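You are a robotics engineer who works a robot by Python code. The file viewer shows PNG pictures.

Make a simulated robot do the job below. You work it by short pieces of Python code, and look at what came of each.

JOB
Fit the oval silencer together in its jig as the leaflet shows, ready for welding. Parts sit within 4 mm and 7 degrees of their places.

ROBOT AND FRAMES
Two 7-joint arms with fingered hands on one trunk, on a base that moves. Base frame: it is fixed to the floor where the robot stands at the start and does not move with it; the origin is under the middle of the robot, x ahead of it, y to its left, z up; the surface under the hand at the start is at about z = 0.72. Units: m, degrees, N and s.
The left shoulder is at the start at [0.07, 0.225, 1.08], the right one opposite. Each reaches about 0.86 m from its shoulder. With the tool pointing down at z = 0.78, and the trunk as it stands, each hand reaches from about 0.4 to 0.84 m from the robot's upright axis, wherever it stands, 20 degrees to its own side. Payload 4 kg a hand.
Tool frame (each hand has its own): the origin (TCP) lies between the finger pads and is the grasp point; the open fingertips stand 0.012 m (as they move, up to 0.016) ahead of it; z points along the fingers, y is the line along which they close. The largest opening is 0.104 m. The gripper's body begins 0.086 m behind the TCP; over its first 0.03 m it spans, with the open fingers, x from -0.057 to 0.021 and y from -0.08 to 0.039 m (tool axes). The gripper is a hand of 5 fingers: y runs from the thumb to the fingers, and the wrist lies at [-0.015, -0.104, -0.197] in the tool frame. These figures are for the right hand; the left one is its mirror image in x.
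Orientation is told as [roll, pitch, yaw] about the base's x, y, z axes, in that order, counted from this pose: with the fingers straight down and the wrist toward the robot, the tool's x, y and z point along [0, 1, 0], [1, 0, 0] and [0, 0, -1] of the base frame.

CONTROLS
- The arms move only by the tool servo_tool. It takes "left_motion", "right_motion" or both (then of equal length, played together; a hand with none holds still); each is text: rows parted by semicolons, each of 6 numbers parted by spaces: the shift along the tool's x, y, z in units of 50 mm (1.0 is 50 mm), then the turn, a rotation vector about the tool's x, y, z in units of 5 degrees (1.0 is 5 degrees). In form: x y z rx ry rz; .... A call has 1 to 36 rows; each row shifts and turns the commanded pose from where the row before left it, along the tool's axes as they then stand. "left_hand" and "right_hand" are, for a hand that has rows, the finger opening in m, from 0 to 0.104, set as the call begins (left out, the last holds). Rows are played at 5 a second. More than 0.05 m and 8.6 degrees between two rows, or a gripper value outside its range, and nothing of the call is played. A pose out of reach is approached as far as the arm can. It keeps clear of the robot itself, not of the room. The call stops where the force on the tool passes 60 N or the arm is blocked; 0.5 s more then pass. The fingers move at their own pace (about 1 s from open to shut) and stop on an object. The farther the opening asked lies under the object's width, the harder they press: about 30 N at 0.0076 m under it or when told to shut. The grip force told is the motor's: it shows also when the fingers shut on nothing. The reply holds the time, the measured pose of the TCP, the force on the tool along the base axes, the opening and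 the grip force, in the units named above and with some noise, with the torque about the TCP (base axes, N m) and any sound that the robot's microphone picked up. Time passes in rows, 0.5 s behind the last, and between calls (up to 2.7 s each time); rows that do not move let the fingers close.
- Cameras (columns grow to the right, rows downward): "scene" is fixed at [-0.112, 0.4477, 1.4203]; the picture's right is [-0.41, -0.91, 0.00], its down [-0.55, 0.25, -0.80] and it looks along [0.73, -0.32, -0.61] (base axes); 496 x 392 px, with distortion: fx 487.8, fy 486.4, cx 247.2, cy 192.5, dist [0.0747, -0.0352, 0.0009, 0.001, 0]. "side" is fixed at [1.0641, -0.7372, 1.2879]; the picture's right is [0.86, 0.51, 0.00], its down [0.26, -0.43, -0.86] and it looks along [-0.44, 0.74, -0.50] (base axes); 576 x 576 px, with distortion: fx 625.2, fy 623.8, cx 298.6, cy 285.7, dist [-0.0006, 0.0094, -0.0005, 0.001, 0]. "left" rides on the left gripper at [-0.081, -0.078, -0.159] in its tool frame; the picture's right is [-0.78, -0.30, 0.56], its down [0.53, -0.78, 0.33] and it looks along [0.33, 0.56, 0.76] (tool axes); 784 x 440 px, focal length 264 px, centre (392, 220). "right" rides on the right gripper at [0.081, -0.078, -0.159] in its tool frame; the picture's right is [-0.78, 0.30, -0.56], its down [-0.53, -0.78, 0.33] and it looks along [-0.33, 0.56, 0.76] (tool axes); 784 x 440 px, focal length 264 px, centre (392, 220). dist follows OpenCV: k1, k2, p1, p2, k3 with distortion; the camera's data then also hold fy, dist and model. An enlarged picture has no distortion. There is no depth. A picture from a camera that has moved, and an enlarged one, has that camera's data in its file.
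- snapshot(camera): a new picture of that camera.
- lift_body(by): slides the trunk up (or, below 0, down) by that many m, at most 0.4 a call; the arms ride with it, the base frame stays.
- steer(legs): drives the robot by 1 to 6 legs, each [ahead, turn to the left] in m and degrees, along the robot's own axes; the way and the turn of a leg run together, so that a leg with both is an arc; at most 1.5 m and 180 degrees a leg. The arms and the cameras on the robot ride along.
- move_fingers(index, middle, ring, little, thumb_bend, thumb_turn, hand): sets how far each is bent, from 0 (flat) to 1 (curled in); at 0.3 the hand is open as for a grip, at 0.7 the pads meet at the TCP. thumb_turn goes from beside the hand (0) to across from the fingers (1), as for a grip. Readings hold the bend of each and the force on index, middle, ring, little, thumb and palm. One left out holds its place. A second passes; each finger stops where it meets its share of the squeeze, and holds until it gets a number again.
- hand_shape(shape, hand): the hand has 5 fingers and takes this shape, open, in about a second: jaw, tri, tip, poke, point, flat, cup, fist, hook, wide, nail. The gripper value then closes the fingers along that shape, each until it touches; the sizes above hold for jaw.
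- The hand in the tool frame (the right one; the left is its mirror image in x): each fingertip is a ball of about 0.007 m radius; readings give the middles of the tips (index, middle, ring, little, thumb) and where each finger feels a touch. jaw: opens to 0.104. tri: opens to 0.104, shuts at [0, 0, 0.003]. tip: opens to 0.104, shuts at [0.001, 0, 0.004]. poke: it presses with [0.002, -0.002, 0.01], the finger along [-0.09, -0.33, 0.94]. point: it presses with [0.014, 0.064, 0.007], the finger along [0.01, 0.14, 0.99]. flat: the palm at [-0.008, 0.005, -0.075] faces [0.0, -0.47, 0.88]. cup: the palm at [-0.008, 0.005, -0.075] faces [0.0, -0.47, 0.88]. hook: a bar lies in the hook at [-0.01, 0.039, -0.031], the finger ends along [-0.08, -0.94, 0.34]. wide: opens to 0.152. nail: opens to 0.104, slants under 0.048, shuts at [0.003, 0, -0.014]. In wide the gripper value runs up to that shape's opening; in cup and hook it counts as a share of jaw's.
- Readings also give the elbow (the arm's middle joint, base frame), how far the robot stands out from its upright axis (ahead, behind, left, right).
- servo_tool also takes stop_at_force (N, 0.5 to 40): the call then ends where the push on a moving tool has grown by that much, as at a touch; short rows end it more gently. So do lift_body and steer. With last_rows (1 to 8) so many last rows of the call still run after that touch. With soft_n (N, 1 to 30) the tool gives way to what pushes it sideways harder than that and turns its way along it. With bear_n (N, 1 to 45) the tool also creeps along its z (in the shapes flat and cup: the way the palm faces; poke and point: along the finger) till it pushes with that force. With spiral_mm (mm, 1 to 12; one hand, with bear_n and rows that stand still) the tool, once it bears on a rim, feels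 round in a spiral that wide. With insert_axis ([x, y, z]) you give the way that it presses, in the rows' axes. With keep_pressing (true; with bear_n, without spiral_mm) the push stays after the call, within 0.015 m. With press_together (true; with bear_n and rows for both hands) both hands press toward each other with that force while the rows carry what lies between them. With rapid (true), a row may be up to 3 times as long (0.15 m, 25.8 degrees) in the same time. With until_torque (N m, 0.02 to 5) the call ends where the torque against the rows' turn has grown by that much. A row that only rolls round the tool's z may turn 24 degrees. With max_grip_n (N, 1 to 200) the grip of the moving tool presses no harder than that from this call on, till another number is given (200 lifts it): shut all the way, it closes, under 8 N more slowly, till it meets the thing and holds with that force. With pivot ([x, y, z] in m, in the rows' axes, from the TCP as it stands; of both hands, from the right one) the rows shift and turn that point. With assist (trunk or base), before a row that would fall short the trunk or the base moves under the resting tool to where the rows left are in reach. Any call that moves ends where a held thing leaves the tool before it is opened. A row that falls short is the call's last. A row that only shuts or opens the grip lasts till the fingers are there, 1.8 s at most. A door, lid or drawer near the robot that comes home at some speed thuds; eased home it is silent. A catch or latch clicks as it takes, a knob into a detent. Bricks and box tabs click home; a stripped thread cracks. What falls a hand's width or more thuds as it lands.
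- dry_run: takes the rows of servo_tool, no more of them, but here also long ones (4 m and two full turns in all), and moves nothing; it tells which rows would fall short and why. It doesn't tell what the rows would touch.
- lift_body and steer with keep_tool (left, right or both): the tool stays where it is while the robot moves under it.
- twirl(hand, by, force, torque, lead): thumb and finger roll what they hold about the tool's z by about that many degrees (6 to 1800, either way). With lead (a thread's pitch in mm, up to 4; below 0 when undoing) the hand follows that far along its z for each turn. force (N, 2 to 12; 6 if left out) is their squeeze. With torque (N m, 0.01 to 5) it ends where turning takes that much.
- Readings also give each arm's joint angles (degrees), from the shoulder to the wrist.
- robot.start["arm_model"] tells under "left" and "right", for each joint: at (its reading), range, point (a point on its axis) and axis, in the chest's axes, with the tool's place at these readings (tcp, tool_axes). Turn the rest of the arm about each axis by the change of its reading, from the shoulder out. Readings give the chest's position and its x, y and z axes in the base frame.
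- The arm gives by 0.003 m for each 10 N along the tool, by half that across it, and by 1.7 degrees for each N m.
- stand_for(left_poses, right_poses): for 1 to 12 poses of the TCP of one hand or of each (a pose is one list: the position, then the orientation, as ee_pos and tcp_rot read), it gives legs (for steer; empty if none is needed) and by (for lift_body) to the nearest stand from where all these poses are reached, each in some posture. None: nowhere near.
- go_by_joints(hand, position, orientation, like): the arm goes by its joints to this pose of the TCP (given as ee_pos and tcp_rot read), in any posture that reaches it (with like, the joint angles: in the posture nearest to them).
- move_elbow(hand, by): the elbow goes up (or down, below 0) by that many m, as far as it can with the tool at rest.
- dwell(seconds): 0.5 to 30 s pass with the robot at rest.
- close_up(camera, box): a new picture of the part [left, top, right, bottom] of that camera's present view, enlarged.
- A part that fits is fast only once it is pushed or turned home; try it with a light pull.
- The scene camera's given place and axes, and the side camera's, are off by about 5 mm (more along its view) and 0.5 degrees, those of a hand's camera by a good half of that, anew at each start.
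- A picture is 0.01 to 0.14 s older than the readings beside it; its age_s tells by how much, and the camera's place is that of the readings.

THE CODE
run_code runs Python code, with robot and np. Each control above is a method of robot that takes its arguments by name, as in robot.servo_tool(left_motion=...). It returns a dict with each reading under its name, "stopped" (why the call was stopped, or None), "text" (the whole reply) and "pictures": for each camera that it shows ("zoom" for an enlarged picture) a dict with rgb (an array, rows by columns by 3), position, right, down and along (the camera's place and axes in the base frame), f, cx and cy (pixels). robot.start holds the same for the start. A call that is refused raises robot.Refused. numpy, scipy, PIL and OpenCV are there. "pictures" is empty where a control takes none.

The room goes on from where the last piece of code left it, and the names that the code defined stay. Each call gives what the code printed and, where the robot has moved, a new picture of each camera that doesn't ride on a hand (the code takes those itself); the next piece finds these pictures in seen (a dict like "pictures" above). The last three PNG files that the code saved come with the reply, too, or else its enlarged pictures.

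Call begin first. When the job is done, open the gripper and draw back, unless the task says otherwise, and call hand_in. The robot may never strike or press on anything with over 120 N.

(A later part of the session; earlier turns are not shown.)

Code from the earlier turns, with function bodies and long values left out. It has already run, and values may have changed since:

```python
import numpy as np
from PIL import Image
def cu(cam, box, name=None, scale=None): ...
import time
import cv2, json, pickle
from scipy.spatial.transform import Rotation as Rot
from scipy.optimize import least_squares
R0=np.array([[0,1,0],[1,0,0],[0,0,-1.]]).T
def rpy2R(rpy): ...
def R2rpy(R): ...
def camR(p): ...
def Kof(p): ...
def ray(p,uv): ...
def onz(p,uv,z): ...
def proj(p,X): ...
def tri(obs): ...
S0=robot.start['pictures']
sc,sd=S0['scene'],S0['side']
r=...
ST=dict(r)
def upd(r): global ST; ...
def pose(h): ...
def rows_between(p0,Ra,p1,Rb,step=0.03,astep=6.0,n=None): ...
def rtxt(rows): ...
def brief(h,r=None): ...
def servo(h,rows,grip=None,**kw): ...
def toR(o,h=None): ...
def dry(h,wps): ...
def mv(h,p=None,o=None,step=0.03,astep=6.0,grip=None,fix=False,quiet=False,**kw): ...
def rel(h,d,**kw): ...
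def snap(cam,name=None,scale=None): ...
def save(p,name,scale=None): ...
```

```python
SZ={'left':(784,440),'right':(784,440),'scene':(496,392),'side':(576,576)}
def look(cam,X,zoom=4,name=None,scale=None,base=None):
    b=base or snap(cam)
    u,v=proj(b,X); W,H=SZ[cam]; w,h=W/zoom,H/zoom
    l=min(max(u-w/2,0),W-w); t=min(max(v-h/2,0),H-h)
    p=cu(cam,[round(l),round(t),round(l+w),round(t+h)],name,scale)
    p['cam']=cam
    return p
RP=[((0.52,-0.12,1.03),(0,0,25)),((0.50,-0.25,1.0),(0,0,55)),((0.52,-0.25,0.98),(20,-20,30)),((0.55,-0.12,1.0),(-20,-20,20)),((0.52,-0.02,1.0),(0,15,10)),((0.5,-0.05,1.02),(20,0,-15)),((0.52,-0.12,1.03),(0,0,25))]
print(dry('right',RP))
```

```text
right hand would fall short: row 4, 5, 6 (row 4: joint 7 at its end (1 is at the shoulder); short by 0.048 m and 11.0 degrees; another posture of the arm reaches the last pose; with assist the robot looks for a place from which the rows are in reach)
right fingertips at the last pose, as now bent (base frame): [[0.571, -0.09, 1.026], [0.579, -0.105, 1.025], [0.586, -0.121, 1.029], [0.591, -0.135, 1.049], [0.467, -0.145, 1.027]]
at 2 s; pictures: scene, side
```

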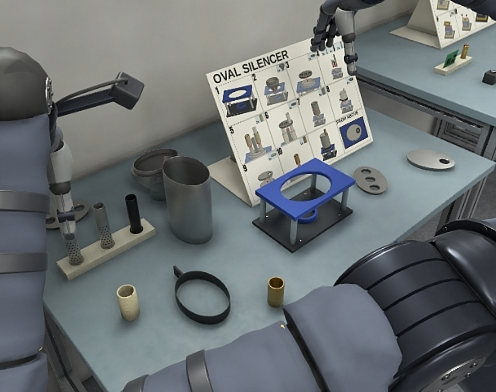

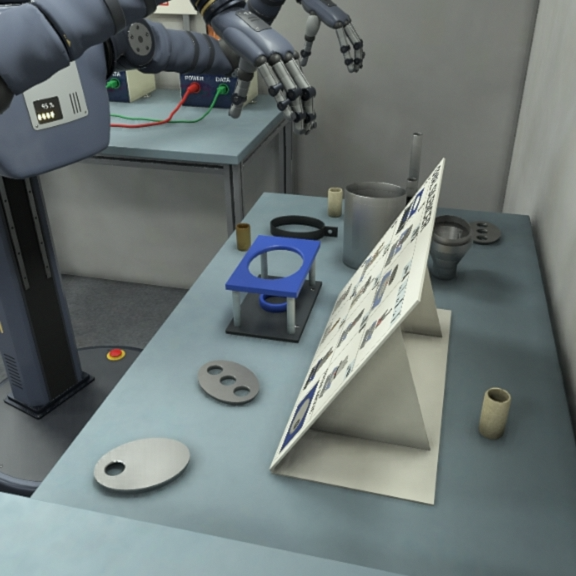

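```python
AM=robot.start['arm_model']
def fk(h,q):
    m=AM[h]; R=np.eye(3); t=np.zeros(3); pts=[]
    for i in range(7):
        a=np.array(m['axis'][i]); a=a/np.linalg.norm(a); c=np.array(m['point'][i])
        pts.append(R@c+t)
        Ri=Rot.from_rotvec(a*np.radians(q[i]-m['at'][i])).as_matrix()
        t=R@(c-Ri@c)+t; R=R@Ri
    return R@np.array(m['tcp'])+t, R@np.array(m['tool_axes']).T, np.array(pts)
def chest():
    return np.array(ST['chest position']), np.array(ST['chest axes']).T
def ik(h,p,o,q0=None,ch=None,wmid=0.02):
    cp,cR=ch or chest(); R=toR(o,h); pl=cR.T@(np.array(p)-cp); Rl=cR.T@R
    rg=np.array(AM[h]['range']); mid=rg.mean(1); half=(rg[:,1]-rg[:,0])/2
    q0=np.array(ST[h+'_joint angles'] if q0 is None else q0,float)
    def f(q):
        t,Rr,_=fk(h,q)
        return np.r_[(t-pl)*10,Rot.from_matrix(Rl.T@Rr).as_rotvec()*2,wmid*((q-mid)/half)**3]
    s=least_squares(f,np.clip(q0,rg[:,0]+1,rg[:,1]-1),bounds=(rg[:,0],rg[:,1]),x_scale=50,max_nfev=60)
    t,Rr,pts=fk(h,s.x)
    return s.x, np.linalg.norm(t-pl), np.degrees(np.linalg.norm(Rot.from_matrix(Rl.T@Rr).as_rotvec())), pts@cR.T+cp
for dz in (0,0.15,0.3):
    ch=(np.array([0,0,1.08+dz]),np.eye(3))
    print('dz',dz)
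    for p,o in RP[:2]+[((0.57,0,0.85),(0,0,15)),((0.57,0,0.85),(0,0,60)),((0.57,0,0.85),(0,0,105)),((0.57,0,1.2),(0,0,15)),((0.63,-0.2,0.74),(0,0,60))]:
        q,e,ea,pts=ik('right',p,o,[30,50,-30,90,-70,70,-20],ch)
        print(p,o,q.round(0),round(e,4),round(ea,1),pts[3].round(2))
```

```text
dz 0
(0.52, -0.12, 1.03) (0, 0, 25) [107.  46. -83. 112.  83. -75.  43.] 0.0 0.0 [ 0.3  -0.45  1.15]
(0.5, -0.25, 1.0) (0, 0, 55) [-25. 130.  24. 106. -34.  43. 141.] 0.0 0.0 [ 0.18 -0.47  1.27]
(0.57, 0, 0.85) (0, 0, 15) [ 84.  23. -88. 100.  51. -73.  66.] 0.0 0.0 [ 0.38 -0.34  1.05]
(0.57, 0, 0.85) (0, 0, 60) [ 104.   24. -116.   90.  103.  -33.    1.] 0.0001 0.0 [ 0.37 -0.34  1.15]
(0.57, 0, 0.85) (0, 0, 105) [ 87.  19. -90.  66. -60.  69. 116.] 0.0 0.0 [ 0.39 -0.31  1.06]
(0.57, 0, 1.2) (0, 0, 15) [126.  14. -86.  71.  94. -86.  44.] 0.0 0.0 [ 0.33 -0.29  1.27]
(0.63, -0.2, 0.74) (0, 0, 60) [ 71.  42. -84.  71. -77.  49. 138.] 0.0 0.0 [ 0.32 -0.43  1.  ]
dz 0.15
(0.52, -0.12, 1.03) (0, 0, 25) [ 82.  48. -80. 118.  60. -69.  48.] 0.0 0.0 [ 0.3  -0.46  1.2 ]
(0.5, -0.25, 1.0) (0, 0, 55) [ 74.  69. -77. 110. -84.  55. 161.] 0.0 0.0 [ 0.2  -0.53  1.2 ]
(0.57, 0, 0.85) (0, 0, 15) [ 56.  20. -77.  90.  28. -68.  57.] 0.0 0.0 [ 0.33 -0.32  1.06]
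(0.57, 0, 0.85) (0, 0, 60) [ 74.  24. -99.  81.  78. -36.  -0.] 0.0001 0.0 [ 0.37 -0.34  1.14]
(0.57, 0, 0.85) (0, 0, 105) [ 69.  14. -84.  55. -71.  65. 105.] 0.0 0.0 [ 0.37 -0.29  1.11]
(0.57, 0, 1.2) (0, 0, 15) [112.  21. -89.  92.  80. -78.  58.] 0.0 0.0 [ 0.36 -0.33  1.35]
(0.63, -0.2, 0.74) (0, 0, 60) [ 55.  29. -77.  47. -74.  43. 117.] 0.0 0.0 [ 0.32 -0.37  1.07]
dz 0.3
(0.52, -0.12, 1.03) (0, 0, 25) [ 51.  44. -70. 111.  38. -63.  42.] 0.0 0.0 [ 0.27 -0.44  1.23]
(0.5, -0.25, 1.0) (0, 0, 55) [ 65.  64. -90. 100. -89.  35. 154.] 0.0001 0.0 [ 0.22 -0.51  1.31]
(0.57, 0, 0.85) (0, 0, 15) [ 39.  11. -71.  68.  13. -50.  52.] 0.0 0.0 [ 0.28 -0.27  1.13]
(0.57, 0, 0.85) (0, 0, 60) [  73.    7. -133.   57.  -40.    8.  134.] 0.0 0.0 [ 0.38 -0.25  1.27]
(0.57, 0, 0.85) (0, 0, 105) [ 57.  -8. -66.   8. -82.  65.  73.] 0.0036 1.1 [ 0.35 -0.16  1.21]
(0.57, 0, 1.2) (0, 0, 15) [ 92.  23. -90. 100.  59. -74.  66.] 0.0 0.0 [ 0.38 -0.34  1.39]
(0.63, -0.2, 0.74) (0, 0, 60) [ 47.   8. -63.   7. -63.  37.  80.] 0.0292 6.2 [ 0.32 -0.25  1.16]
at 2 s; pictures: none, as the robot has not moved
```

```python
ch=(np.array([0,0,1.08+0.1]),np.eye(3))
for q0 in ([60,30,70,90,-50,-70,-50],[60,30,70,90,100,-70,50],[60,30,70,90,-50,70,-50],[60,30,70,90,100,70,120]):
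    print(q0)
    for p,o in [((0.413,0.465,1.13),(0,0,0)),((0.57,0,0.85),(0,0,15)),((0.57,0,0.85),(0,0,-30)),((0.57,0,0.85),(0,0,-75)),((0.57,0,1.2),(0,0,15)),((0.78,0.27,0.83),(0,0,15))]:
        q,e,ea,pts=ik('left',p,o,q0,ch)
        print(p,o,q.round(0),round(e,4),round(ea,1),pts[3].round(2))
```

```text
[60, 30, 70, 90, -50, -70, -50]
(0.413, 0.465, 1.13) (0, 0, 0) [ 133.  -11.  101.  115.  -92.  -79. -103.] 0.0 0.0 [0.31 0.18 1.4 ]
(0.57, 0, 0.85) (0, 0, 15) [  79.  -23.  146.    2. -164.  -74.   40.] 0.0851 26.7 [0.37 0.11 1.1 ]
(0.57, 0, 0.85) (0, 0, -30) [ 97. -23. 147.  58. -87. -58. -77.] 0.0756 24.2 [0.38 0.11 1.2 ]
(0.57, 0, 0.85) (0, 0, -75) [  96.  -23.  147.   53.  -91.  -72. -109.] 0.0401 12.7 [0.38 0.11 1.19]
(0.57, 0, 1.2) (0, 0, 15) [  68.  -23.  -16.   87.  -21. -115.   25.] 0.0409 11.4 [0.36 0.09 1.09]
(0.78, 0.27, 0.83) (0, 0, 15) [ 64.  14. -42.  33.  25. -55.  29.] 0.0 0.0 [0.37 0.29 1.05]
[60, 30, 70, 90, 100, -70, 50]
(0.413, 0.465, 1.13) (0, 0, 0) [-16.  81.  52. 115.  85. -92.  17.] 0.0 0.0 [0.07 0.55 1.14]
(0.57, 0, 0.85) (0, 0, 15) [ 39.   1. -47.  90.  -3. -98.  59.] 0.0 0.0 [0.29 0.22 0.93]
(0.57, 0, 0.85) (0, 0, -30) [ 53.  21. -64.  94.  37. -69.  33.] 0.0 0.0 [0.33 0.33 1.  ]
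(0.57, 0, 0.85) (0, 0, -75) [ 59.  22. -65.  79.  77. -62. -29.] 0.0 0.0 [0.34 0.33 1.03]
(0.57, 0, 1.2) (0, 0, 15) [125.  11. -99.  82.  88. -89.  83.] 0.0 0.0 [0.34 0.27 1.37]
(0.78, 0.27, 0.83) (0, 0, 15) [ 66.  16. -53.  33.  34. -53.  33.] 0.0 0.0 [0.37 0.3  1.06]
[60, 30, 70, 90, -50, 70, -50]
(0.413, 0.465, 1.13) (0, 0, 0) [  28.   24.    7.  139.  164.  115. -172.] 0.0763 45.7 [0.23 0.36 0.92]
(0.57, 0, 0.85) (0, 0, 15) [  29.  -12.  -31.   90.  159.   95. -138.] 0.0 0.0 [0.24 0.15 0.91]
(0.57, 0, 0.85) (0, 0, -30) [  23.  -13.  -28.   95.  164.   83. -172.] 0.0184 16.7 [0.21 0.14 0.89]
(0.57, 0, 0.85) (0, 0, -75) [ 104.   15. -136.   91.  -90.   10. -172.] 0.0132 9.9 [0.39 0.3  1.24]
(0.57, 0, 1.2) (0, 0, 15) [  68.  -23.  -16.   87.  159.  115. -155.] 0.0409 11.5 [0.36 0.09 1.09]
(0.78, 0.27, 0.83) (0, 0, 15) [  61.   -2.   20.   33.  157.   55. -172.] 0.0 0.0 [0.37 0.22 1.04]
[60, 30, 70, 90, 100, 70, 120]
(0.413, 0.465, 1.13) (0, 0, 0) [136. -11. 103. 115.  87.  76.  78.] 0.0 0.0 [0.3  0.18 1.41]
(0.57, 0, 0.85) (0, 0, 15) [ 94. -23. 147.  43.  59.  51. 172.] 0.1013 33.7 [0.38 0.11 1.19]
(0.57, 0, 0.85) (0, 0, -30) [ 97. -23. 147.  58.  93.  58. 103.] 0.0756 24.2 [0.38 0.11 1.2 ]
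(0.57, 0, 0.85) (0, 0, -75) [ 96. -23. 147.  53.  89.  72.  71.] 0.0401 12.7 [0.38 0.11 1.19]
(0.57, 0, 1.2) (0, 0, 15) [135. -23. 147.  47.  53.  81. 172.] 0.0925 30.8 [0.3  0.11 1.39]
(0.78, 0.27, 0.83) (0, 0, 15) [ 77. -13.  95.  33.  95.  38. 171.] 0.0 0.0 [0.39 0.17 1.11]
at 2 s; pictures: none, as the robot has not moved
```

```python
r=upd(robot.lift_body(by=0.15)); brief('right'); brief('left')
mv('right',(0.52,-0.2,1.2),(0,0,0))
q,e,ea,pts=ik('right',(0.52,-0.2,1.15),(0,0,15),[82,48,-80,118,60,-69,48]); print(q,e)
try:
    r=upd(robot.go_by_joints(hand='right',position=[0.52,-0.2,1.15],orientation=[0,0,15],like=[float(x) for x in q])); brief('right')
except robot.Refused as ex: print(ex)
print(ST['right_joint angles'],ST['chest position'])
```

```text
right t=4.5 pos=[0.5987, -0.0367, 1.21] rot=[0.0, 0.1, 0.0] F=[0.0, 0.4, 0.1] T=[0.04, 0.0, -0.02] w=0.1035 g=0.1
left t=4.5 pos=[0.4126, 0.4655, 1.18] rot=[0.0, -0.1, 0.0] F=[0.5, 0.7, 0.2] T=[-0.02, -0.01, 0.02] w=0.1037 g=0.0
right t=6.4 pos=[0.5194, -0.202, 1.2008] rot=[0.0, 0.1, 0.0] F=[-0.5, 0.6, 1.4] T=[0.02, -0.02, 0.01] w=0.1035 g=0.0 | right joints allow a turn about the tool's z of: [150.0, -40.0]
[102.2841  57.7718 -82.6535 116.236   77.8172 -76.4419  45.6379] 3.669094998425301e-06
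right t=11.3 pos=[0.5202, -0.2008, 1.1511] rot=[0.3, -0.2, 14.9] F=[-0.4, 0.6, 0.3] T=[0.03, 0.03, -0.02] w=0.1038 g=0.1
[99.1, 57.7, -78.5, 116.3, 77.1, -78.2, 45.2] [-0.0005, 0.0009, 1.2289]
at 11 s; pictures: scene, side
```

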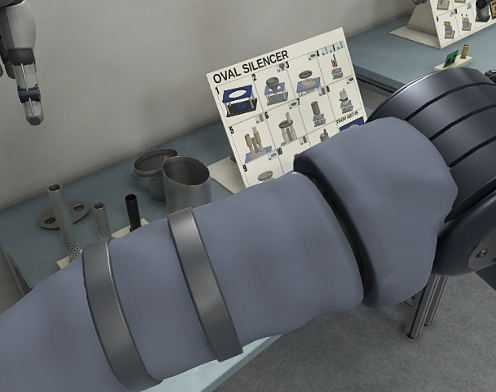

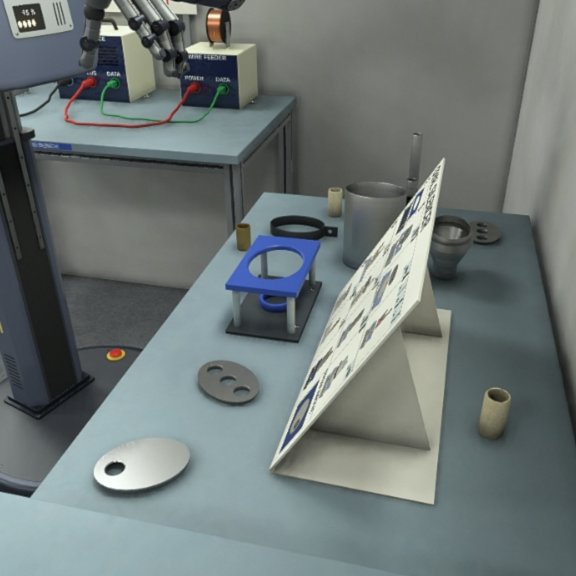

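```python
LEAF=np.array([0.77,-0.08,0.86]); JIG=np.array([0.575,0.0,0.81])
VIEWS=[]
def survey(h,targets,zoom=3):
    r=upd(robot.dwell(seconds=0.5))
    b=snap(h); b['cam']=h
    v=dict(h=h,base=b,tcp=pose(h),z=[])
    for X,zm in targets:
        Xc=(X-b['position'])@camR(b)
        if Xc[2]<0.05: v['z'].append(None); continue
        u,w=proj(b,X)
        if -20<u<804 and -20<w<460: v['z'].append(look(h,X,zm,base=b))
        else: v['z'].append(None)
    VIEWS.append(v); return v
TG=[(LEAF+[-0.025,0.1,0],2.5),(LEAF+[0.025,-0.1,0],2.5),(JIG,2.5)]
RP=[((0.52,-0.12,1.03),(0,0,25)),((0.52,-0.27,1.0),(0,0,55)),((0.52,-0.25,0.98),(20,-20,30)),((0.55,-0.12,1.0),(-20,-20,20)),((0.52,-0.05,1.0),(0,15,10)),((0.5,-0.05,1.02),(20,0,-10))]
print(dry('right',RP))
```

```text
every row is in reach
right fingertips at the last pose, as now bent (base frame): [[0.558, -0.053, 1.017], [0.556, -0.069, 1.01], [0.554, -0.086, 1.008], [0.547, -0.106, 1.021], [0.441, -0.039, 1.016]]
at 11 s; pictures: scene, side
```

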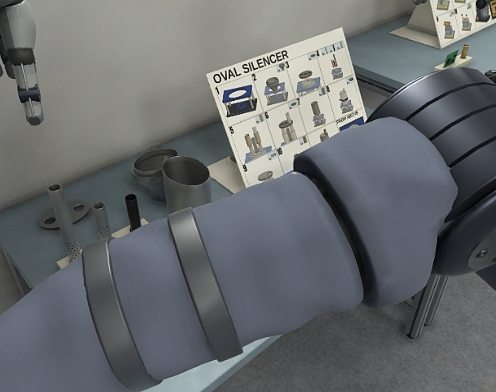

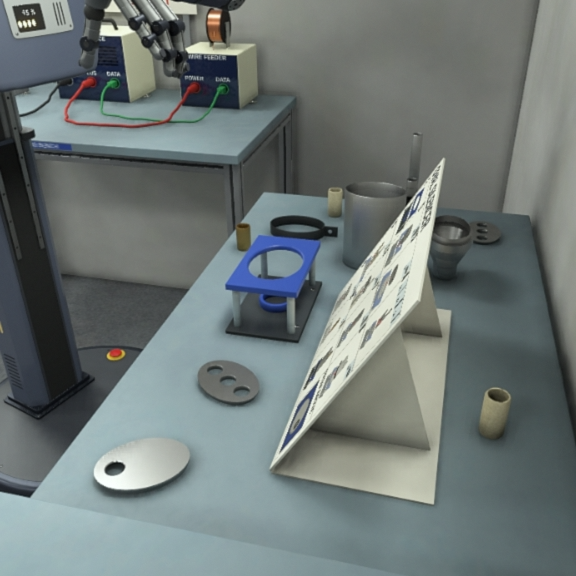

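```python
def montage(ims,name,cols=2,scale=1.0):
    ims=[i['rgb'] if isinstance(i,dict) else i for i in ims]
    H=max(i.shape[0] for i in ims);W=max(i.shape[1] for i in ims)
    rows=(len(ims)+cols-1)//cols
    M=np.zeros((rows*H,cols*W,3),np.uint8)
    for k,i in enumerate(ims): M[(k//cols)*H:(k//cols)*H+i.shape[0],(k%cols)*W:(k%cols)*W+i.shape[1]]=i
    save(M,name,scale if scale!=1 else None)
t0=time.time()
for p,o in RP:
    mv('right',p,o); survey('right',TG)
print(time.time()-t0)
montage([v['base'] for v in VIEWS],'a.png')
```

```text
right t=12.8 pos=[0.5186, -0.1186, 1.0291] rot=[-0.1, 0.5, 25.1] F=[-0.3, 0.6, -1.1] T=[0.0, 0.0, 0.01] w=0.1038 g=0.0 | right joints allow a turn about the tool's z of: [130.0, -200.0]
right t=15.1 pos=[0.5208, -0.2706, 1.0] rot=[-0.2, -0.3, 55.0] F=[0.0, 0.4, -0.3] T=[0.02, 0.03, 0.04] w=0.1038 g=0.0 | right joints allow a turn about the tool's z of: [170.0, -160.0]
right t=17.2 pos=[0.52, -0.2509, 0.9792] rot=[20.0, -19.9, 29.8] F=[0.1, -0.8, -0.2] T=[0.01, 0.02, 0.01] w=0.1038 g=0.1 | right joints allow a turn about the tool's z of: [0.0, -170.0]
right t=19.8 pos=[0.55, -0.1177, 1.0017] rot=[-20.0, -20.1, 20.1] F=[0.2, 0.3, 0.5] T=[0.0, -0.03, -0.02] w=0.1038 g=0.2 | right joints allow a turn about the tool's z of: [40.0, -240.0]
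right t=22.1 pos=[0.5205, -0.0508, 1.0009] rot=[-0.2, 15.1, 10.0] F=[0.2, -0.4, 0.4] T=[-0.02, -0.03, -0.02] w=0.1038 g=0.1 | right joints allow a turn about the tool's z of: [130.0, -140.0]
right t=24.3 pos=[0.4998, -0.0505, 1.0189] rot=[20.5, 0.0, -10.2] F=[-0.3, 0.4, -0.2] T=[0.0, -0.03, 0.02] w=0.1038 g=0.1 | right joints allow a turn about the tool's z of: [80.0, -250.0]
26.791207313537598
at 25 s; pictures: scene, side, a.png
```

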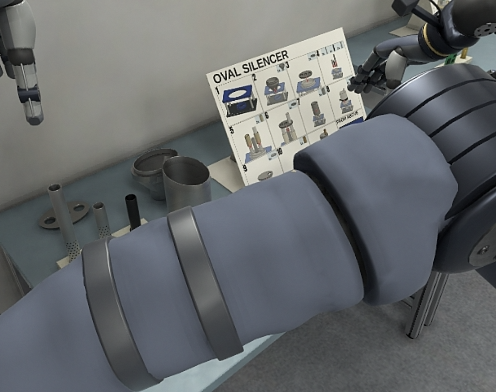

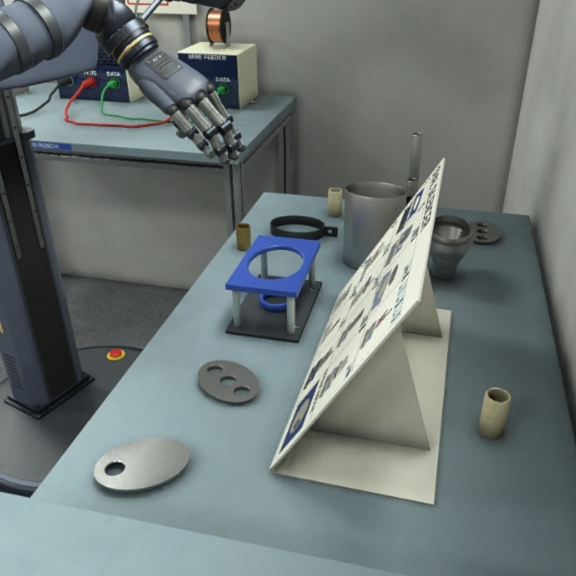

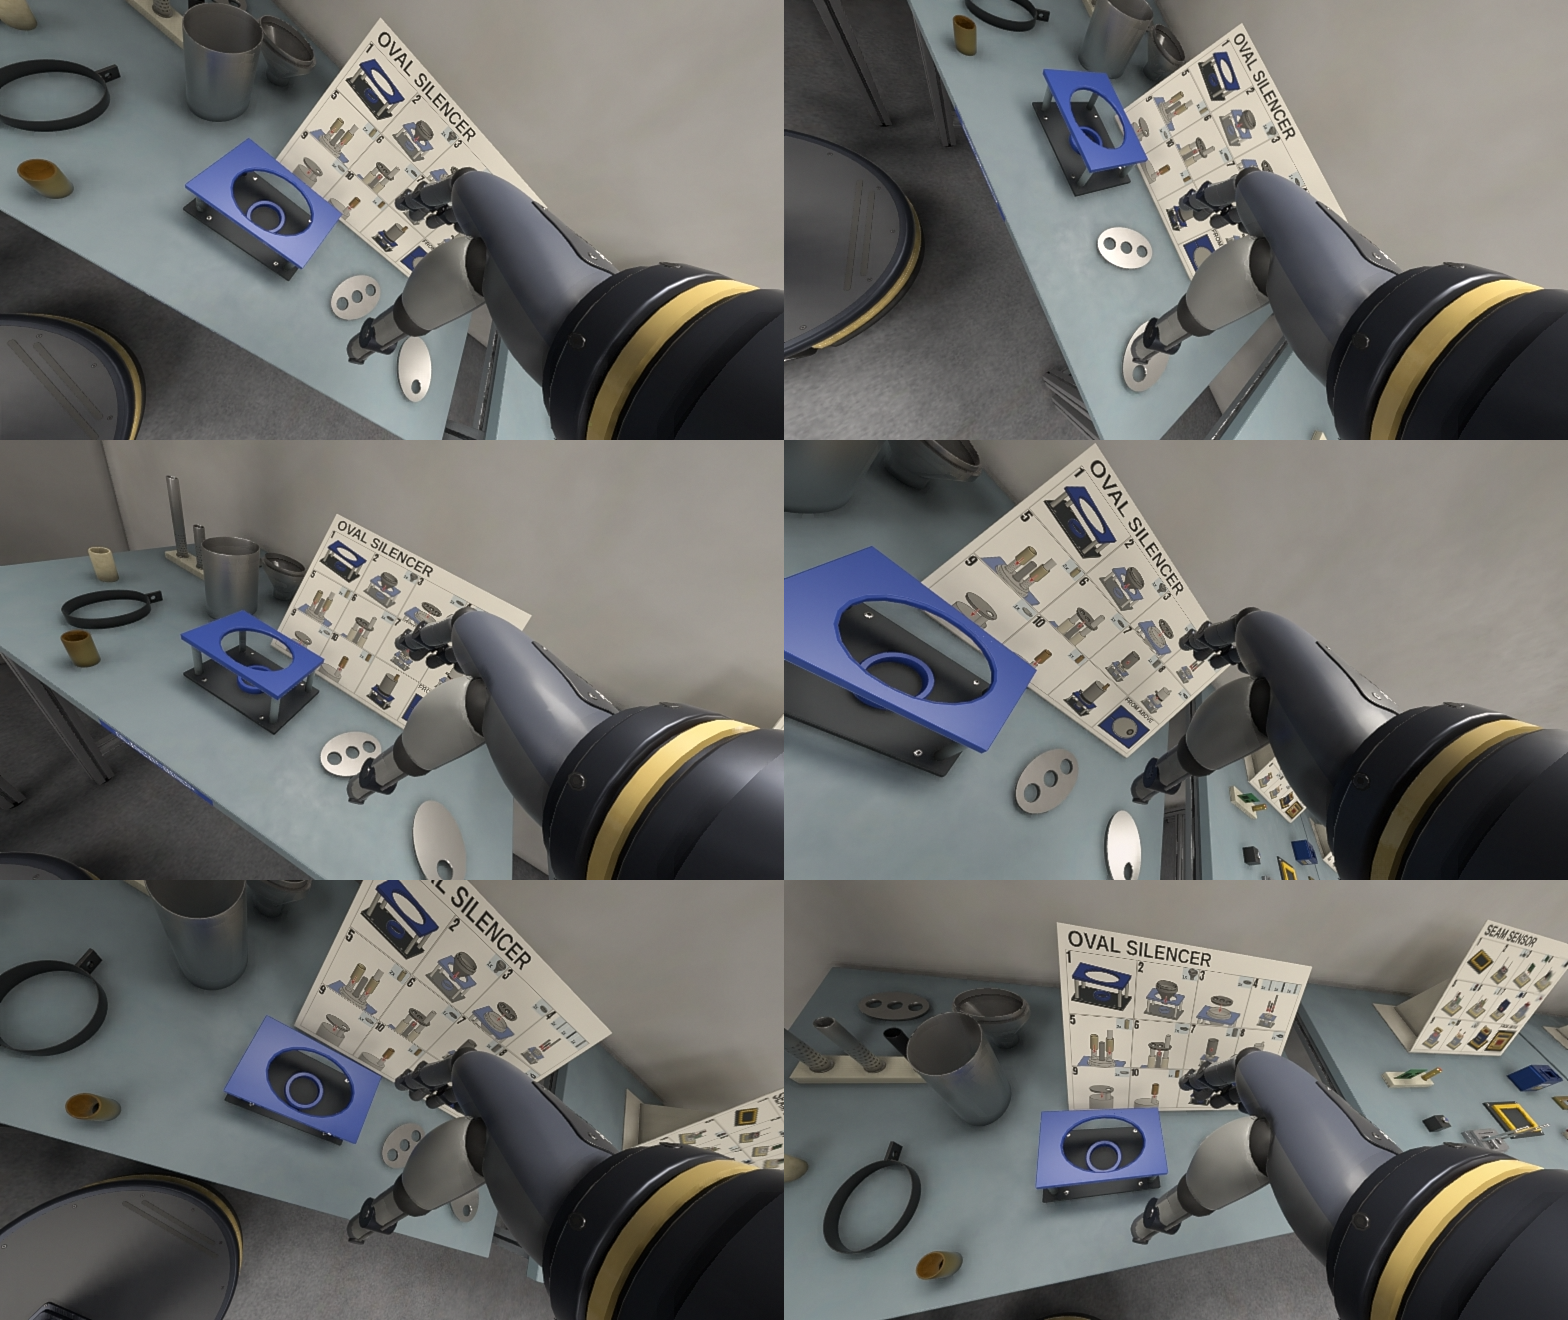

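```python
mv('right',(0.5,-0.38,1.08),(0,0,15))
LP=[((0.5,0.28,1.08),(0,0,-20)),((0.50,0.15,1.02),(0,0,-15)),((0.48,0.20,1.0),(0,0,-50)),((0.48,0.2,1.0),(-20,-20,-25)),((0.52,0.08,1.0),(20,-15,-10)),((0.5,0.03,1.0),(0,15,-5)),((0.48,0.05,1.02),(-20,0,10))]
print(dry('left',LP))
```

```text
right t=27.6 pos=[0.4978, -0.3812, 1.0803] rot=[-0.1, 0.0, 15.1] F=[0.2, -0.1, -0.2] T=[0.02, -0.02, -0.03] w=0.1038 g=0.1 | right joints allow a turn about the tool's z of: [160.0, -180.0]
every row is in reach
left fingertips at the last pose, as now bent (base frame): [[0.538, 0.054, 1.019], [0.536, 0.07, 1.012], [0.534, 0.087, 1.01], [0.527, 0.107, 1.023], [0.421, 0.04, 1.018]]
at 28 s; pictures: scene, side
```

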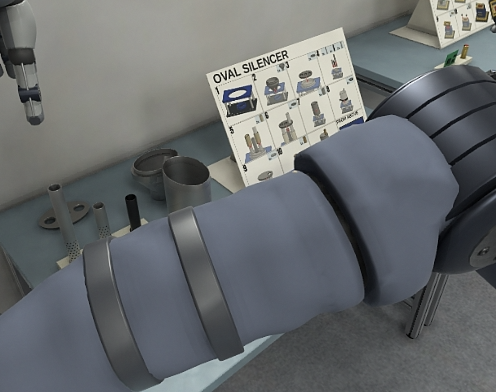

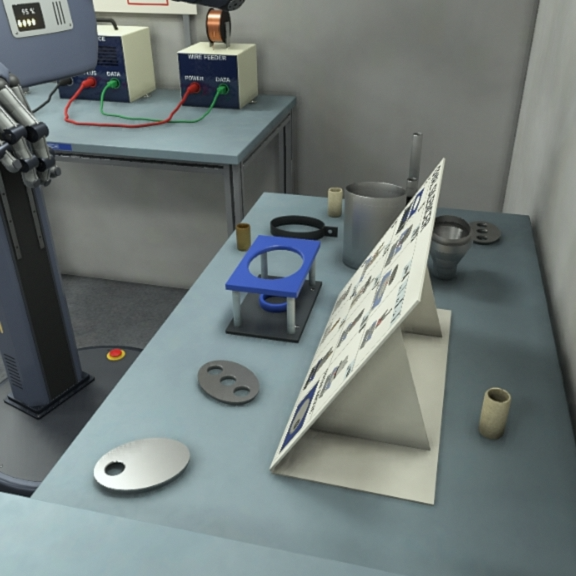

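```python
for p,o in LP:
    mv('left',p,o); survey('left',TG)
montage([v['base'] for v in VIEWS[7:]],'a.png')
print(ST['left_joint angles'],ST['left_elbow'])
```

```text
left t=29.8 pos=[0.5009, 0.2802, 1.08] rot=[0.1, 0.1, -20.1] F=[-0.6, 0.1, 0.8] T=[0.01, 0.0, 0.01] w=0.1038 g=0.0 | left joints allow a turn about the tool's z of: [190.0, -160.0]
left t=31.9 pos=[0.499, 0.1495, 1.0189] rot=[0.0, 0.2, -14.9] F=[-0.8, 0.0, -1.1] T=[-0.01, 0.03, 0.0] w=0.1038 g=0.1 | left joints allow a turn about the tool's z of: [220.0, -120.0]
left t=34.1 pos=[0.4787, 0.2012, 1.0009] rot=[0.1, 0.0, -50.2] F=[-0.3, -0.2, -1.0] T=[-0.01, 0.0, 0.01] w=0.1038 g=0.0 | left joints allow a turn about the tool's z of: [180.0, -150.0]
left t=36.2 pos=[0.4806, 0.1994, 0.9999] rot=[-20.1, -20.1, -25.0] F=[0.1, -0.2, 0.3] T=[-0.03, -0.01, -0.02] w=0.1038 g=0.0 | left joints allow a turn about the tool's z of: [190.0, -140.0]
left t=38.8 pos=[0.5195, 0.0808, 1.0009] rot=[20.2, -14.8, -10.1] F=[0.1, -0.2, -0.5] T=[-0.02, -0.02, 0.03] w=0.1038 g=0.1 | left joints allow a turn about the tool's z of: [250.0, -50.0]
left t=41.2 pos=[0.4997, 0.0285, 1.0004] rot=[-0.2, 14.7, -5.0] F=[-0.1, 0.1, 0.3] T=[-0.02, 0.04, -0.03] w=0.1038 g=0.2 | left joints allow a turn about the tool's z of: [160.0, -140.0]
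left t=43.1 pos=[0.4818, 0.0496, 1.0205] rot=[-19.8, -0.1, 10.3] F=[0.8, 0.2, 0.3] T=[-0.01, 0.01, -0.01] w=0.1038 g=0.0 | left joints allow a turn about the tool's z of: [250.0, -80.0]
[43.3, 24.8, -45.4, 128.1, 26.0, -103.1, 76.9] [0.2888, 0.35, 1.0147]
at 44 s; pictures: scene, side, a.png
```

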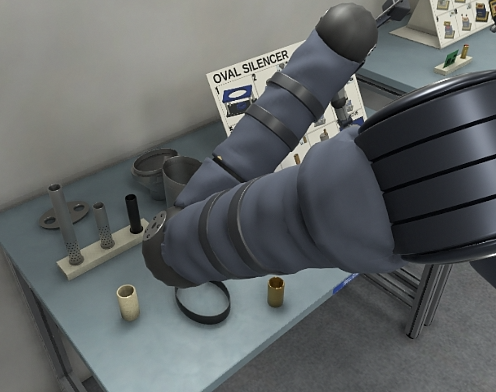

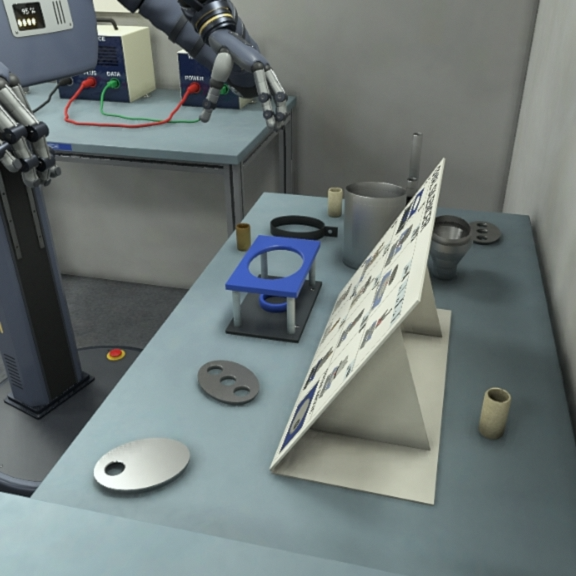

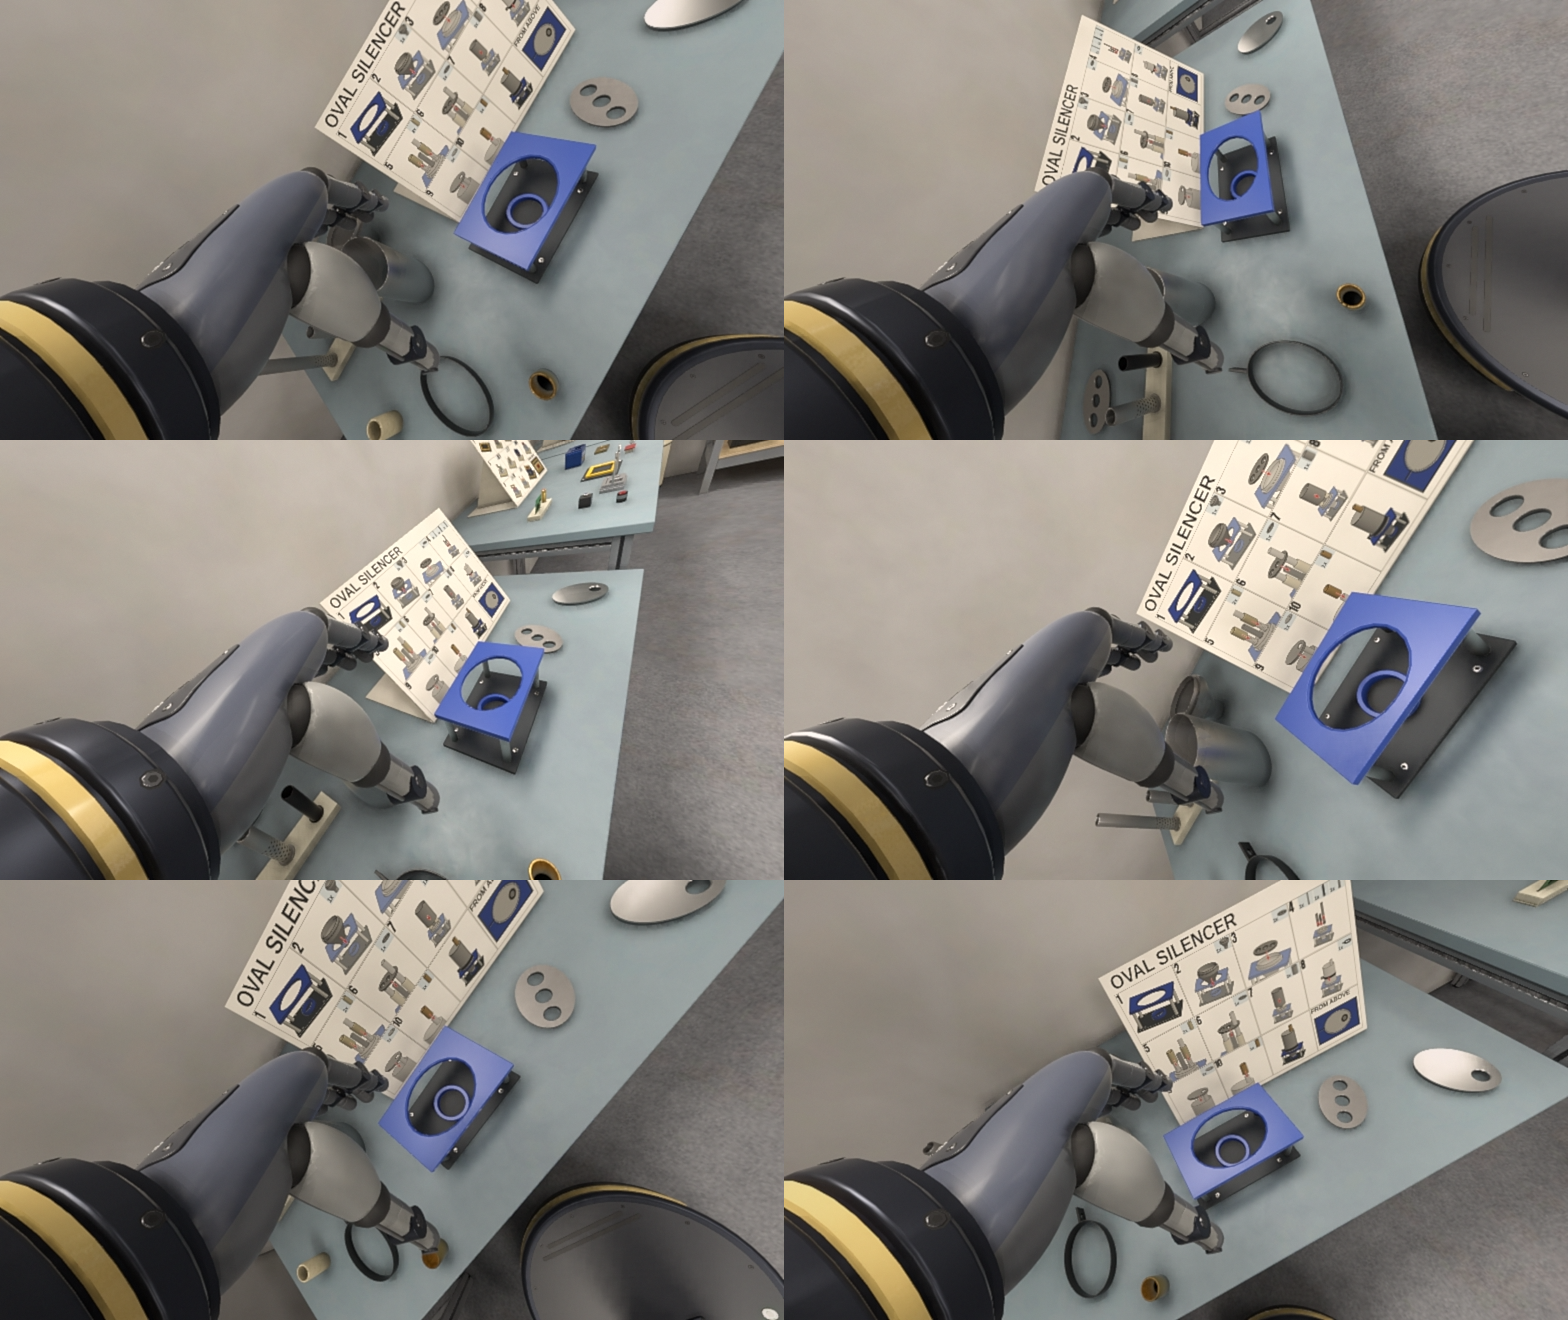

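```python
V=VIEWS
TL,_=tri([(V[5]['base'],(274,42)),(V[2]['base'],(335,74)),(V[12]['base'],(315,97))]);print(TL,_)
TR,_=tri([(V[5]['base'],(527,86)),(V[2]['base'],(532,175)),(V[9]['base'],(440,67))]);print(TR,_)
BR,_=tri([(V[12]['base'],(583,149)),(V[3]['base'],(349,317)),(V[9]['base'],(510,164))]);print(BR,_)
eu=(TR-TL); LW=np.linalg.norm(eu); eu/=LW; ev=BR-TR; ev-=eu*(ev@eu); LH=np.linalg.norm(ev); ev/=LH; print(LW,LH,eu,ev)
RES=0.0004
def rectify(p,O,eu,ev,W,H,res):
    us,vs=np.meshgrid(np.arange(int(W/res))*res,np.arange(int(H/res))*res)
    X=O+us[...,None]*eu+vs[...,None]*ev
    Xc=(X-np.array(p['position']))@camR(p)
    K=Kof(p); zz=np.maximum(Xc[...,2],1e-4)
    mx=(Xc[...,0]/zz*K[0,0]+K[0,2]).astype(np.float32); my=(Xc[...,1]/zz*K[1,1]+K[1,2]).astype(np.float32)
    im=cv2.remap(p['rgb'],mx,my,cv2.INTER_CUBIC,borderMode=cv2.BORDER_CONSTANT)
    m=(mx>2)&(my>2)&(mx<p['rgb'].shape[1]-3)&(my<p['rgb'].shape[0]-3)
    return im,m,mx,my
FIX=[]
for cam in ('scene','side'):
    pass
ims=[rectify(V[i]['z'][k],TL,eu,ev,LW,LH,RES)[0] for i,k in [(5,0),(12,0),(12,1),(3,1)]]
montage(ims,'a.png',2,0.7)
```

```text
[0.7816 0.1383 0.988 ] [0.0019 0.0057 0.0054]
[ 0.8958 -0.2554  0.9901] [0.0045 0.0027 0.0041]
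[ 0.7687 -0.3106  0.7213] [0.0034 0.0113 0.0083]
0.40992879207528515 0.3019602525869064 [ 0.2785 -0.9604  0.0053] [-0.4357 -0.1312 -0.8905]
at 44 s; pictures: a.png
```

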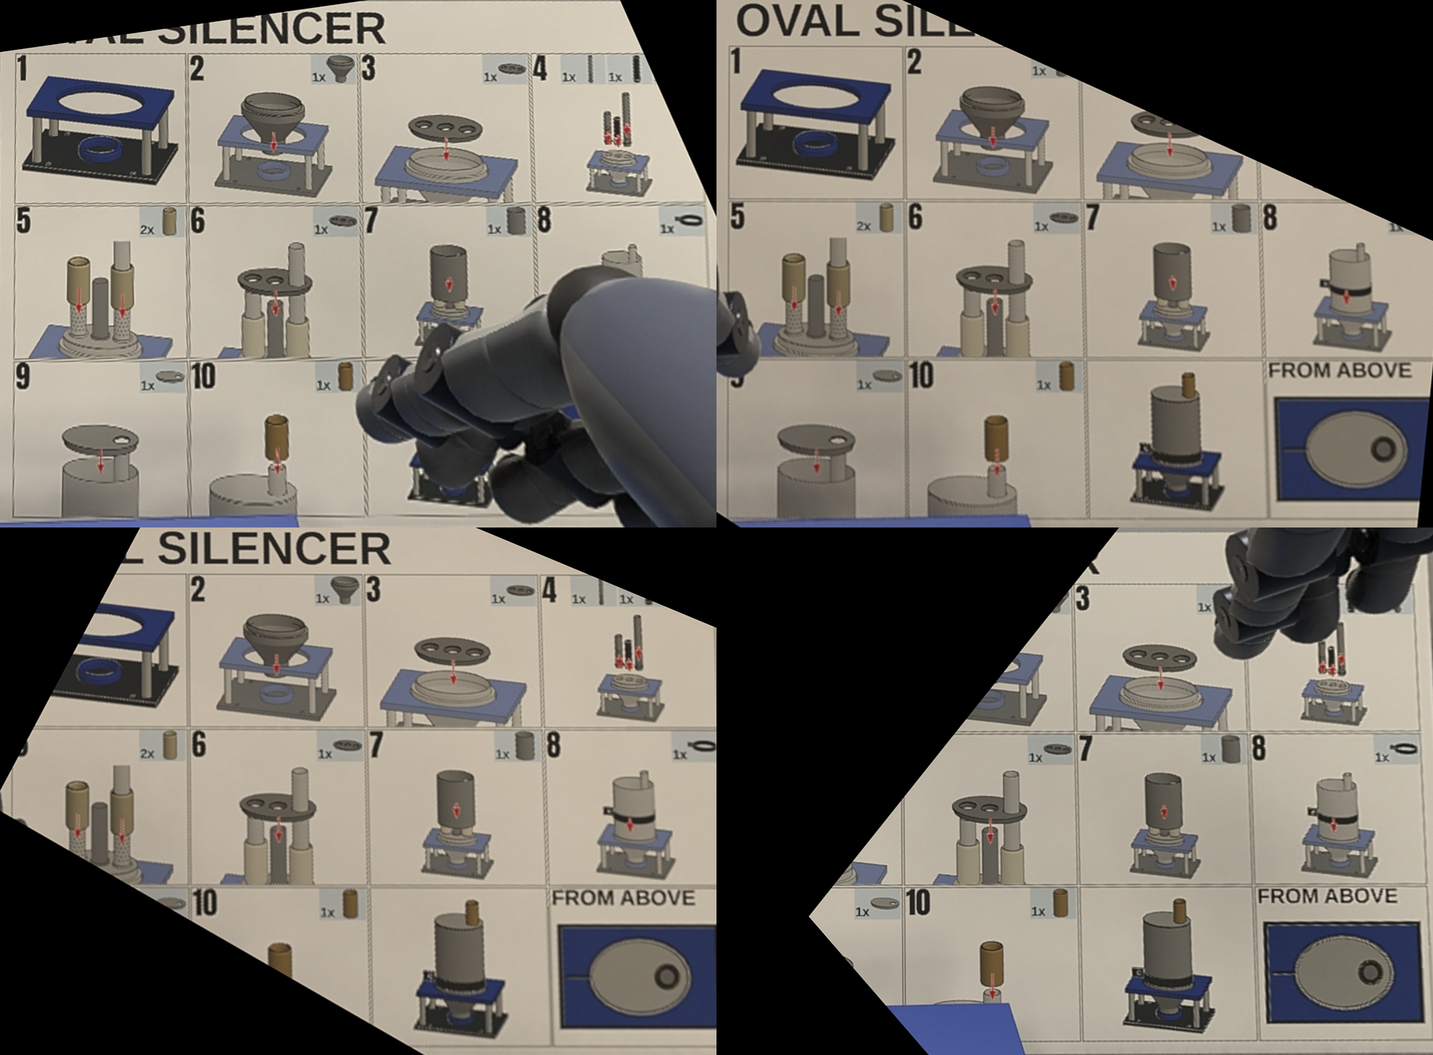

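```python
sift=cv2.SIFT_create(1500)
def feats(p):
    im,m,mx,my=rectify(p,TL-0.01*eu-0.01*ev,eu,ev,LW+0.03,LH+0.02,RES)
    g=cv2.cvtColor(im,cv2.COLOR_RGB2GRAY); g=cv2.GaussianBlur(g,(0,0),1.0)
    m=cv2.erode(m.astype(np.uint8),np.ones((15,15),np.uint8))
    kp,de=sift.detectAndCompute(g,m)
    if len(kp)<5: return None
    P=np.array([k.pt for k in kp],np.float32)
    uv=np.c_[cv2.remap(mx,P[:,0:1].copy(),P[:,1:2].copy(),cv2.INTER_LINEAR)[:,0],cv2.remap(my,P[:,0:1].copy(),P[:,1:2].copy(),cv2.INTER_LINEAR)[:,0]]
    return dict(P=P,de=de,uv=uv,p=p,sz=np.array([k.size for k in kp]))
FE=[]
for i,v in enumerate(V):
    for k in (0,1):
        if v['z'][k] is not None:
            f=feats(v['z'][k])
            if f: f['i']=i; f['h']=v['h']; FE.append(f)
bf=cv2.BFMatcher()
def match(a,b):
    ms=bf.knnMatch(a['de'],b['de'],k=2)
    g=[(m.queryIdx,m.trainIdx) for m,n in ms if m.distance<0.75*n.distance and np.linalg.norm(a['P'][m.queryIdx]-b['P'][m.trainIdx])<60 and a['sz'][m.queryIdx]<25]
    if len(g)<15: return None
    g=np.array(g); H,inl=cv2.findHomography(a['P'][g[:,0]],b['P'][g[:,1]],cv2.RANSAC,1.0)
    if H is None: return None
    g=g[inl[:,0]>0]
    return g if len(g)>=15 else None
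PAIRS=[]
for x in range(len(FE)):
    for y in range(x+1,len(FE)):
        if FE[x]['i']==FE[y]['i']: continue
        g=match(FE[x],FE[y])
        if g is not None:
            g=g[np.random.permutation(len(g))[:40]]
            PAIRS.append((x,y,g))
print(len(FE),len(PAIRS))
def camdirs(p,uv):
    return ray(p,uv)@camR(p)
for f in FE: f['d']=camdirs(f['p'],f['uv']); f['R']=camR(f['p']); f['o']=np.array(f['p']['position'])
nrm=np.cross(eu,ev)
def resid(x,perview=False):
    c={'right':x[0:6],'left':x[6:12]}
    n=nrm+x[12]*eu+x[13]*ev; n/=np.linalg.norm(n); O=TL+nrm*x[14]
    XS=[]
    for f in FE:
        cc=c[f['h']]; R=f['R']@Rot.from_rotvec(cc[3:]).as_matrix(); o=f['o']+f['R']@cc[:3]
        d=f['d']@R.T; t=((O-o)@n)/(d@n); XS.append(o+d*t[:,None])
    out=[((XS[a][g[:,0]]-XS[b][g[:,1]])@np.c_[eu,ev])*1000 for a,b,g in PAIRS]
    if perview: return out
    return np.r_[np.concatenate(out).ravel(), x[[0,1,2,6,7,8]]/0.003, x[[3,4,5,9,10,11]]/0.005]
print('before',np.std(resid(np.zeros(15))))
s=least_squares(resid,np.zeros(15),x_scale=1e-3,loss='soft_l1',f_scale=0.3)
print('after',np.std(s.fun)); print(s.x[:3]*1000,np.degrees(s.x[3:6]),s.x[6:9]*1000,np.degrees(s.x[9:12]),s.x[12:])
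out=resid(s.x,True)
for i in range(len(V)):
    e=[o*(1 if FE[a]['i']==i else -1) for o,(a,b,g) in zip(out,PAIRS) if i in (FE[a]['i'],FE[b]['i'])]
    if e: e=np.concatenate(e); print(i,len(e),e.mean(0),e.std(0))
```

```text
26 312
before 3.7041657442133546
after 0.9593326006177455
[-4.8816  7.0768 -0.5277] [0.5742 0.598  0.599 ] [ 2.604  -2.1652  5.8725] [-0.3823 -0.1362 -0.0091] [-0.0071  0.0545  0.0066]
0 1920 [-0.0192  0.2257] [0.7013 0.7185]
1 1920 [-0.2903  0.0867] [0.6874 0.8734]
2 1920 [-0.3503  0.5056] [0.676  0.8126]
3 1920 [-0.0972 -0.2321] [0.8928 0.8568]
4 1920 [-0.602  -0.7957] [0.7582 0.7025]
5 1920 [1.3569 0.5266] [0.6908 0.7135]
6 1920 [ 0.4083 -0.1701] [0.6336 0.7432]
7 1920 [-0.8874  1.6554] [0.6388 0.5654]
8 1920 [-0.4455 -0.0791] [0.6975 0.702 ]
9 1920 [-0.1011 -0.8432] [0.7155 0.6944]
10 1920 [-0.4995 -0.6564] [0.711  0.7371]
11 1920 [ 0.881  -0.2525] [0.5873 0.7242]
12 1920 [0.6463 0.0289] [0.7257 0.7599]
at 44 s; pictures: none, as the robot has not moved
```

```python
NV=len(V)
def resid2(x,perview=False,sp=0.0005,sr=0.001):
    c={'right':x[0:6],'left':x[6:12]}; I={'right':x[15:19],'left':x[19:23]}
    n=nrm+x[12]*eu+x[13]*ev; n/=np.linalg.norm(n); O=TL+nrm*x[14]
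    pv=x[23:].reshape(-1,6)
    XS=[]
    for f in FE:
        cc=c[f['h']]; R=f['R']@Rot.from_rotvec(cc[3:]).as_matrix(); o=f['o']+f['R']@cc[:3]
        if len(pv): R=Rot.from_rotvec(pv[f['i'],3:]).as_matrix()@R; o=o+pv[f['i'],:3]
        k=I[f['h']]; nn=f['d'][:,:2]/f['d'][:,2:]; nn=nn*(1+k[0]+k[3]*(nn**2).sum(1,keepdims=True))+k[1:3]
        d=np.c_[nn,np.ones(len(nn))]@R.T; t=((O-o)@n)/(d@n); XS.append(o+d*t[:,None])
    out=[((XS[a][g[:,0]]-XS[b][g[:,1]])@np.c_[eu,ev])*1000 for a,b,g in PAIRS]
    if perview: return out
    return np.r_[np.concatenate(out).ravel()*0.5, x[[0,1,2,6,7,8]]/0.003, x[[3,4,5,9,10,11]]/0.005, x[15:23]/0.02,(pv[:,:3]/sp).ravel(),(pv[:,3:]/sr).ravel()]
def rep(s):
    x=s.x; print('res',np.std(np.concatenate(resid2(x,True))))
    print(x[:3]*1000,np.degrees(x[3:6]),x[6:9]*1000,np.degrees(x[9:12]),x[12:15],x[15:19],x[19:23])
    pv=x[23:].reshape(-1,6)
    for i in range(len(pv)): print(i,(pv[i,:3]*1000).round(2),np.degrees(pv[i,3:]).round(3))
s2=least_squares(resid2,np.r_[s.x,np.zeros(8)],x_scale=1e-3); rep(s2)
s3=least_squares(resid2,np.r_[s2.x,np.zeros(6*NV)],x_scale=1e-3,max_nfev=10); rep(s3)
```

```text
res 0.9008777183765524
[-5.2057  7.2308  0.9881] [0.1607 0.0762 0.4743] [ 1.4634 -0.2956  1.0569] [-0.1131 -0.1184 -0.0036] [-0.0095  0.0535  0.0062] [ 0.0058  0.0102 -0.0071  0.0026] [-0.0121  0.0025  0.0011 -0.0018]
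res 0.1375952246051341
[ 0.1006  1.6069 -2.1438] [-0.0324 -0.0015  0.2651] [1.3317 0.1094 4.3865] [-0.0926 -0.0153  0.0448] [-0.0043  0.0513  0.0067] [ 0.0001  0.0014  0.0013 -0.0004] [-0.0039 -0.      0.0006 -0.0014]
0 [ 0.47  0.16 -0.34] [-0.035 -0.026  0.04 ]
1 [ 0.24 -0.07  0.28] [ 0.004 -0.049 -0.008]
2 [ 0.47 -0.08  0.56] [ 0.041 -0.048 -0.029]
3 [-0.22 -0.03 -0.13] [ 0.022  0.024 -0.018]
4 [-0.59 -0.5  -0.22] [ 0.015  0.077 -0.097]
5 [-0.22  0.75  0.29] [ 0.009 -0.019  0.073]
6 [-0.19  0.5   0.02] [ 0.045 -0.007 -0.003]
7 [ 0.3  -0.15  1.01] [-0.009 -0.075 -0.043]
8 [-0.05 -0.33 -0.22] [-0.014 -0.002  0.016]
9 [ 0.   -0.1  -0.43] [ 0.     0.065 -0.011]
10 [-0.49 -0.56 -0.06] [ 0.035  0.022 -0.053]
11 [-0.32  0.18 -0.17] [0.005 0.023 0.031]
12 [ 0.6   0.23 -0.57] [-0.028  0.008  0.045]
at 44 s; pictures: none, as the robot has not moved
```

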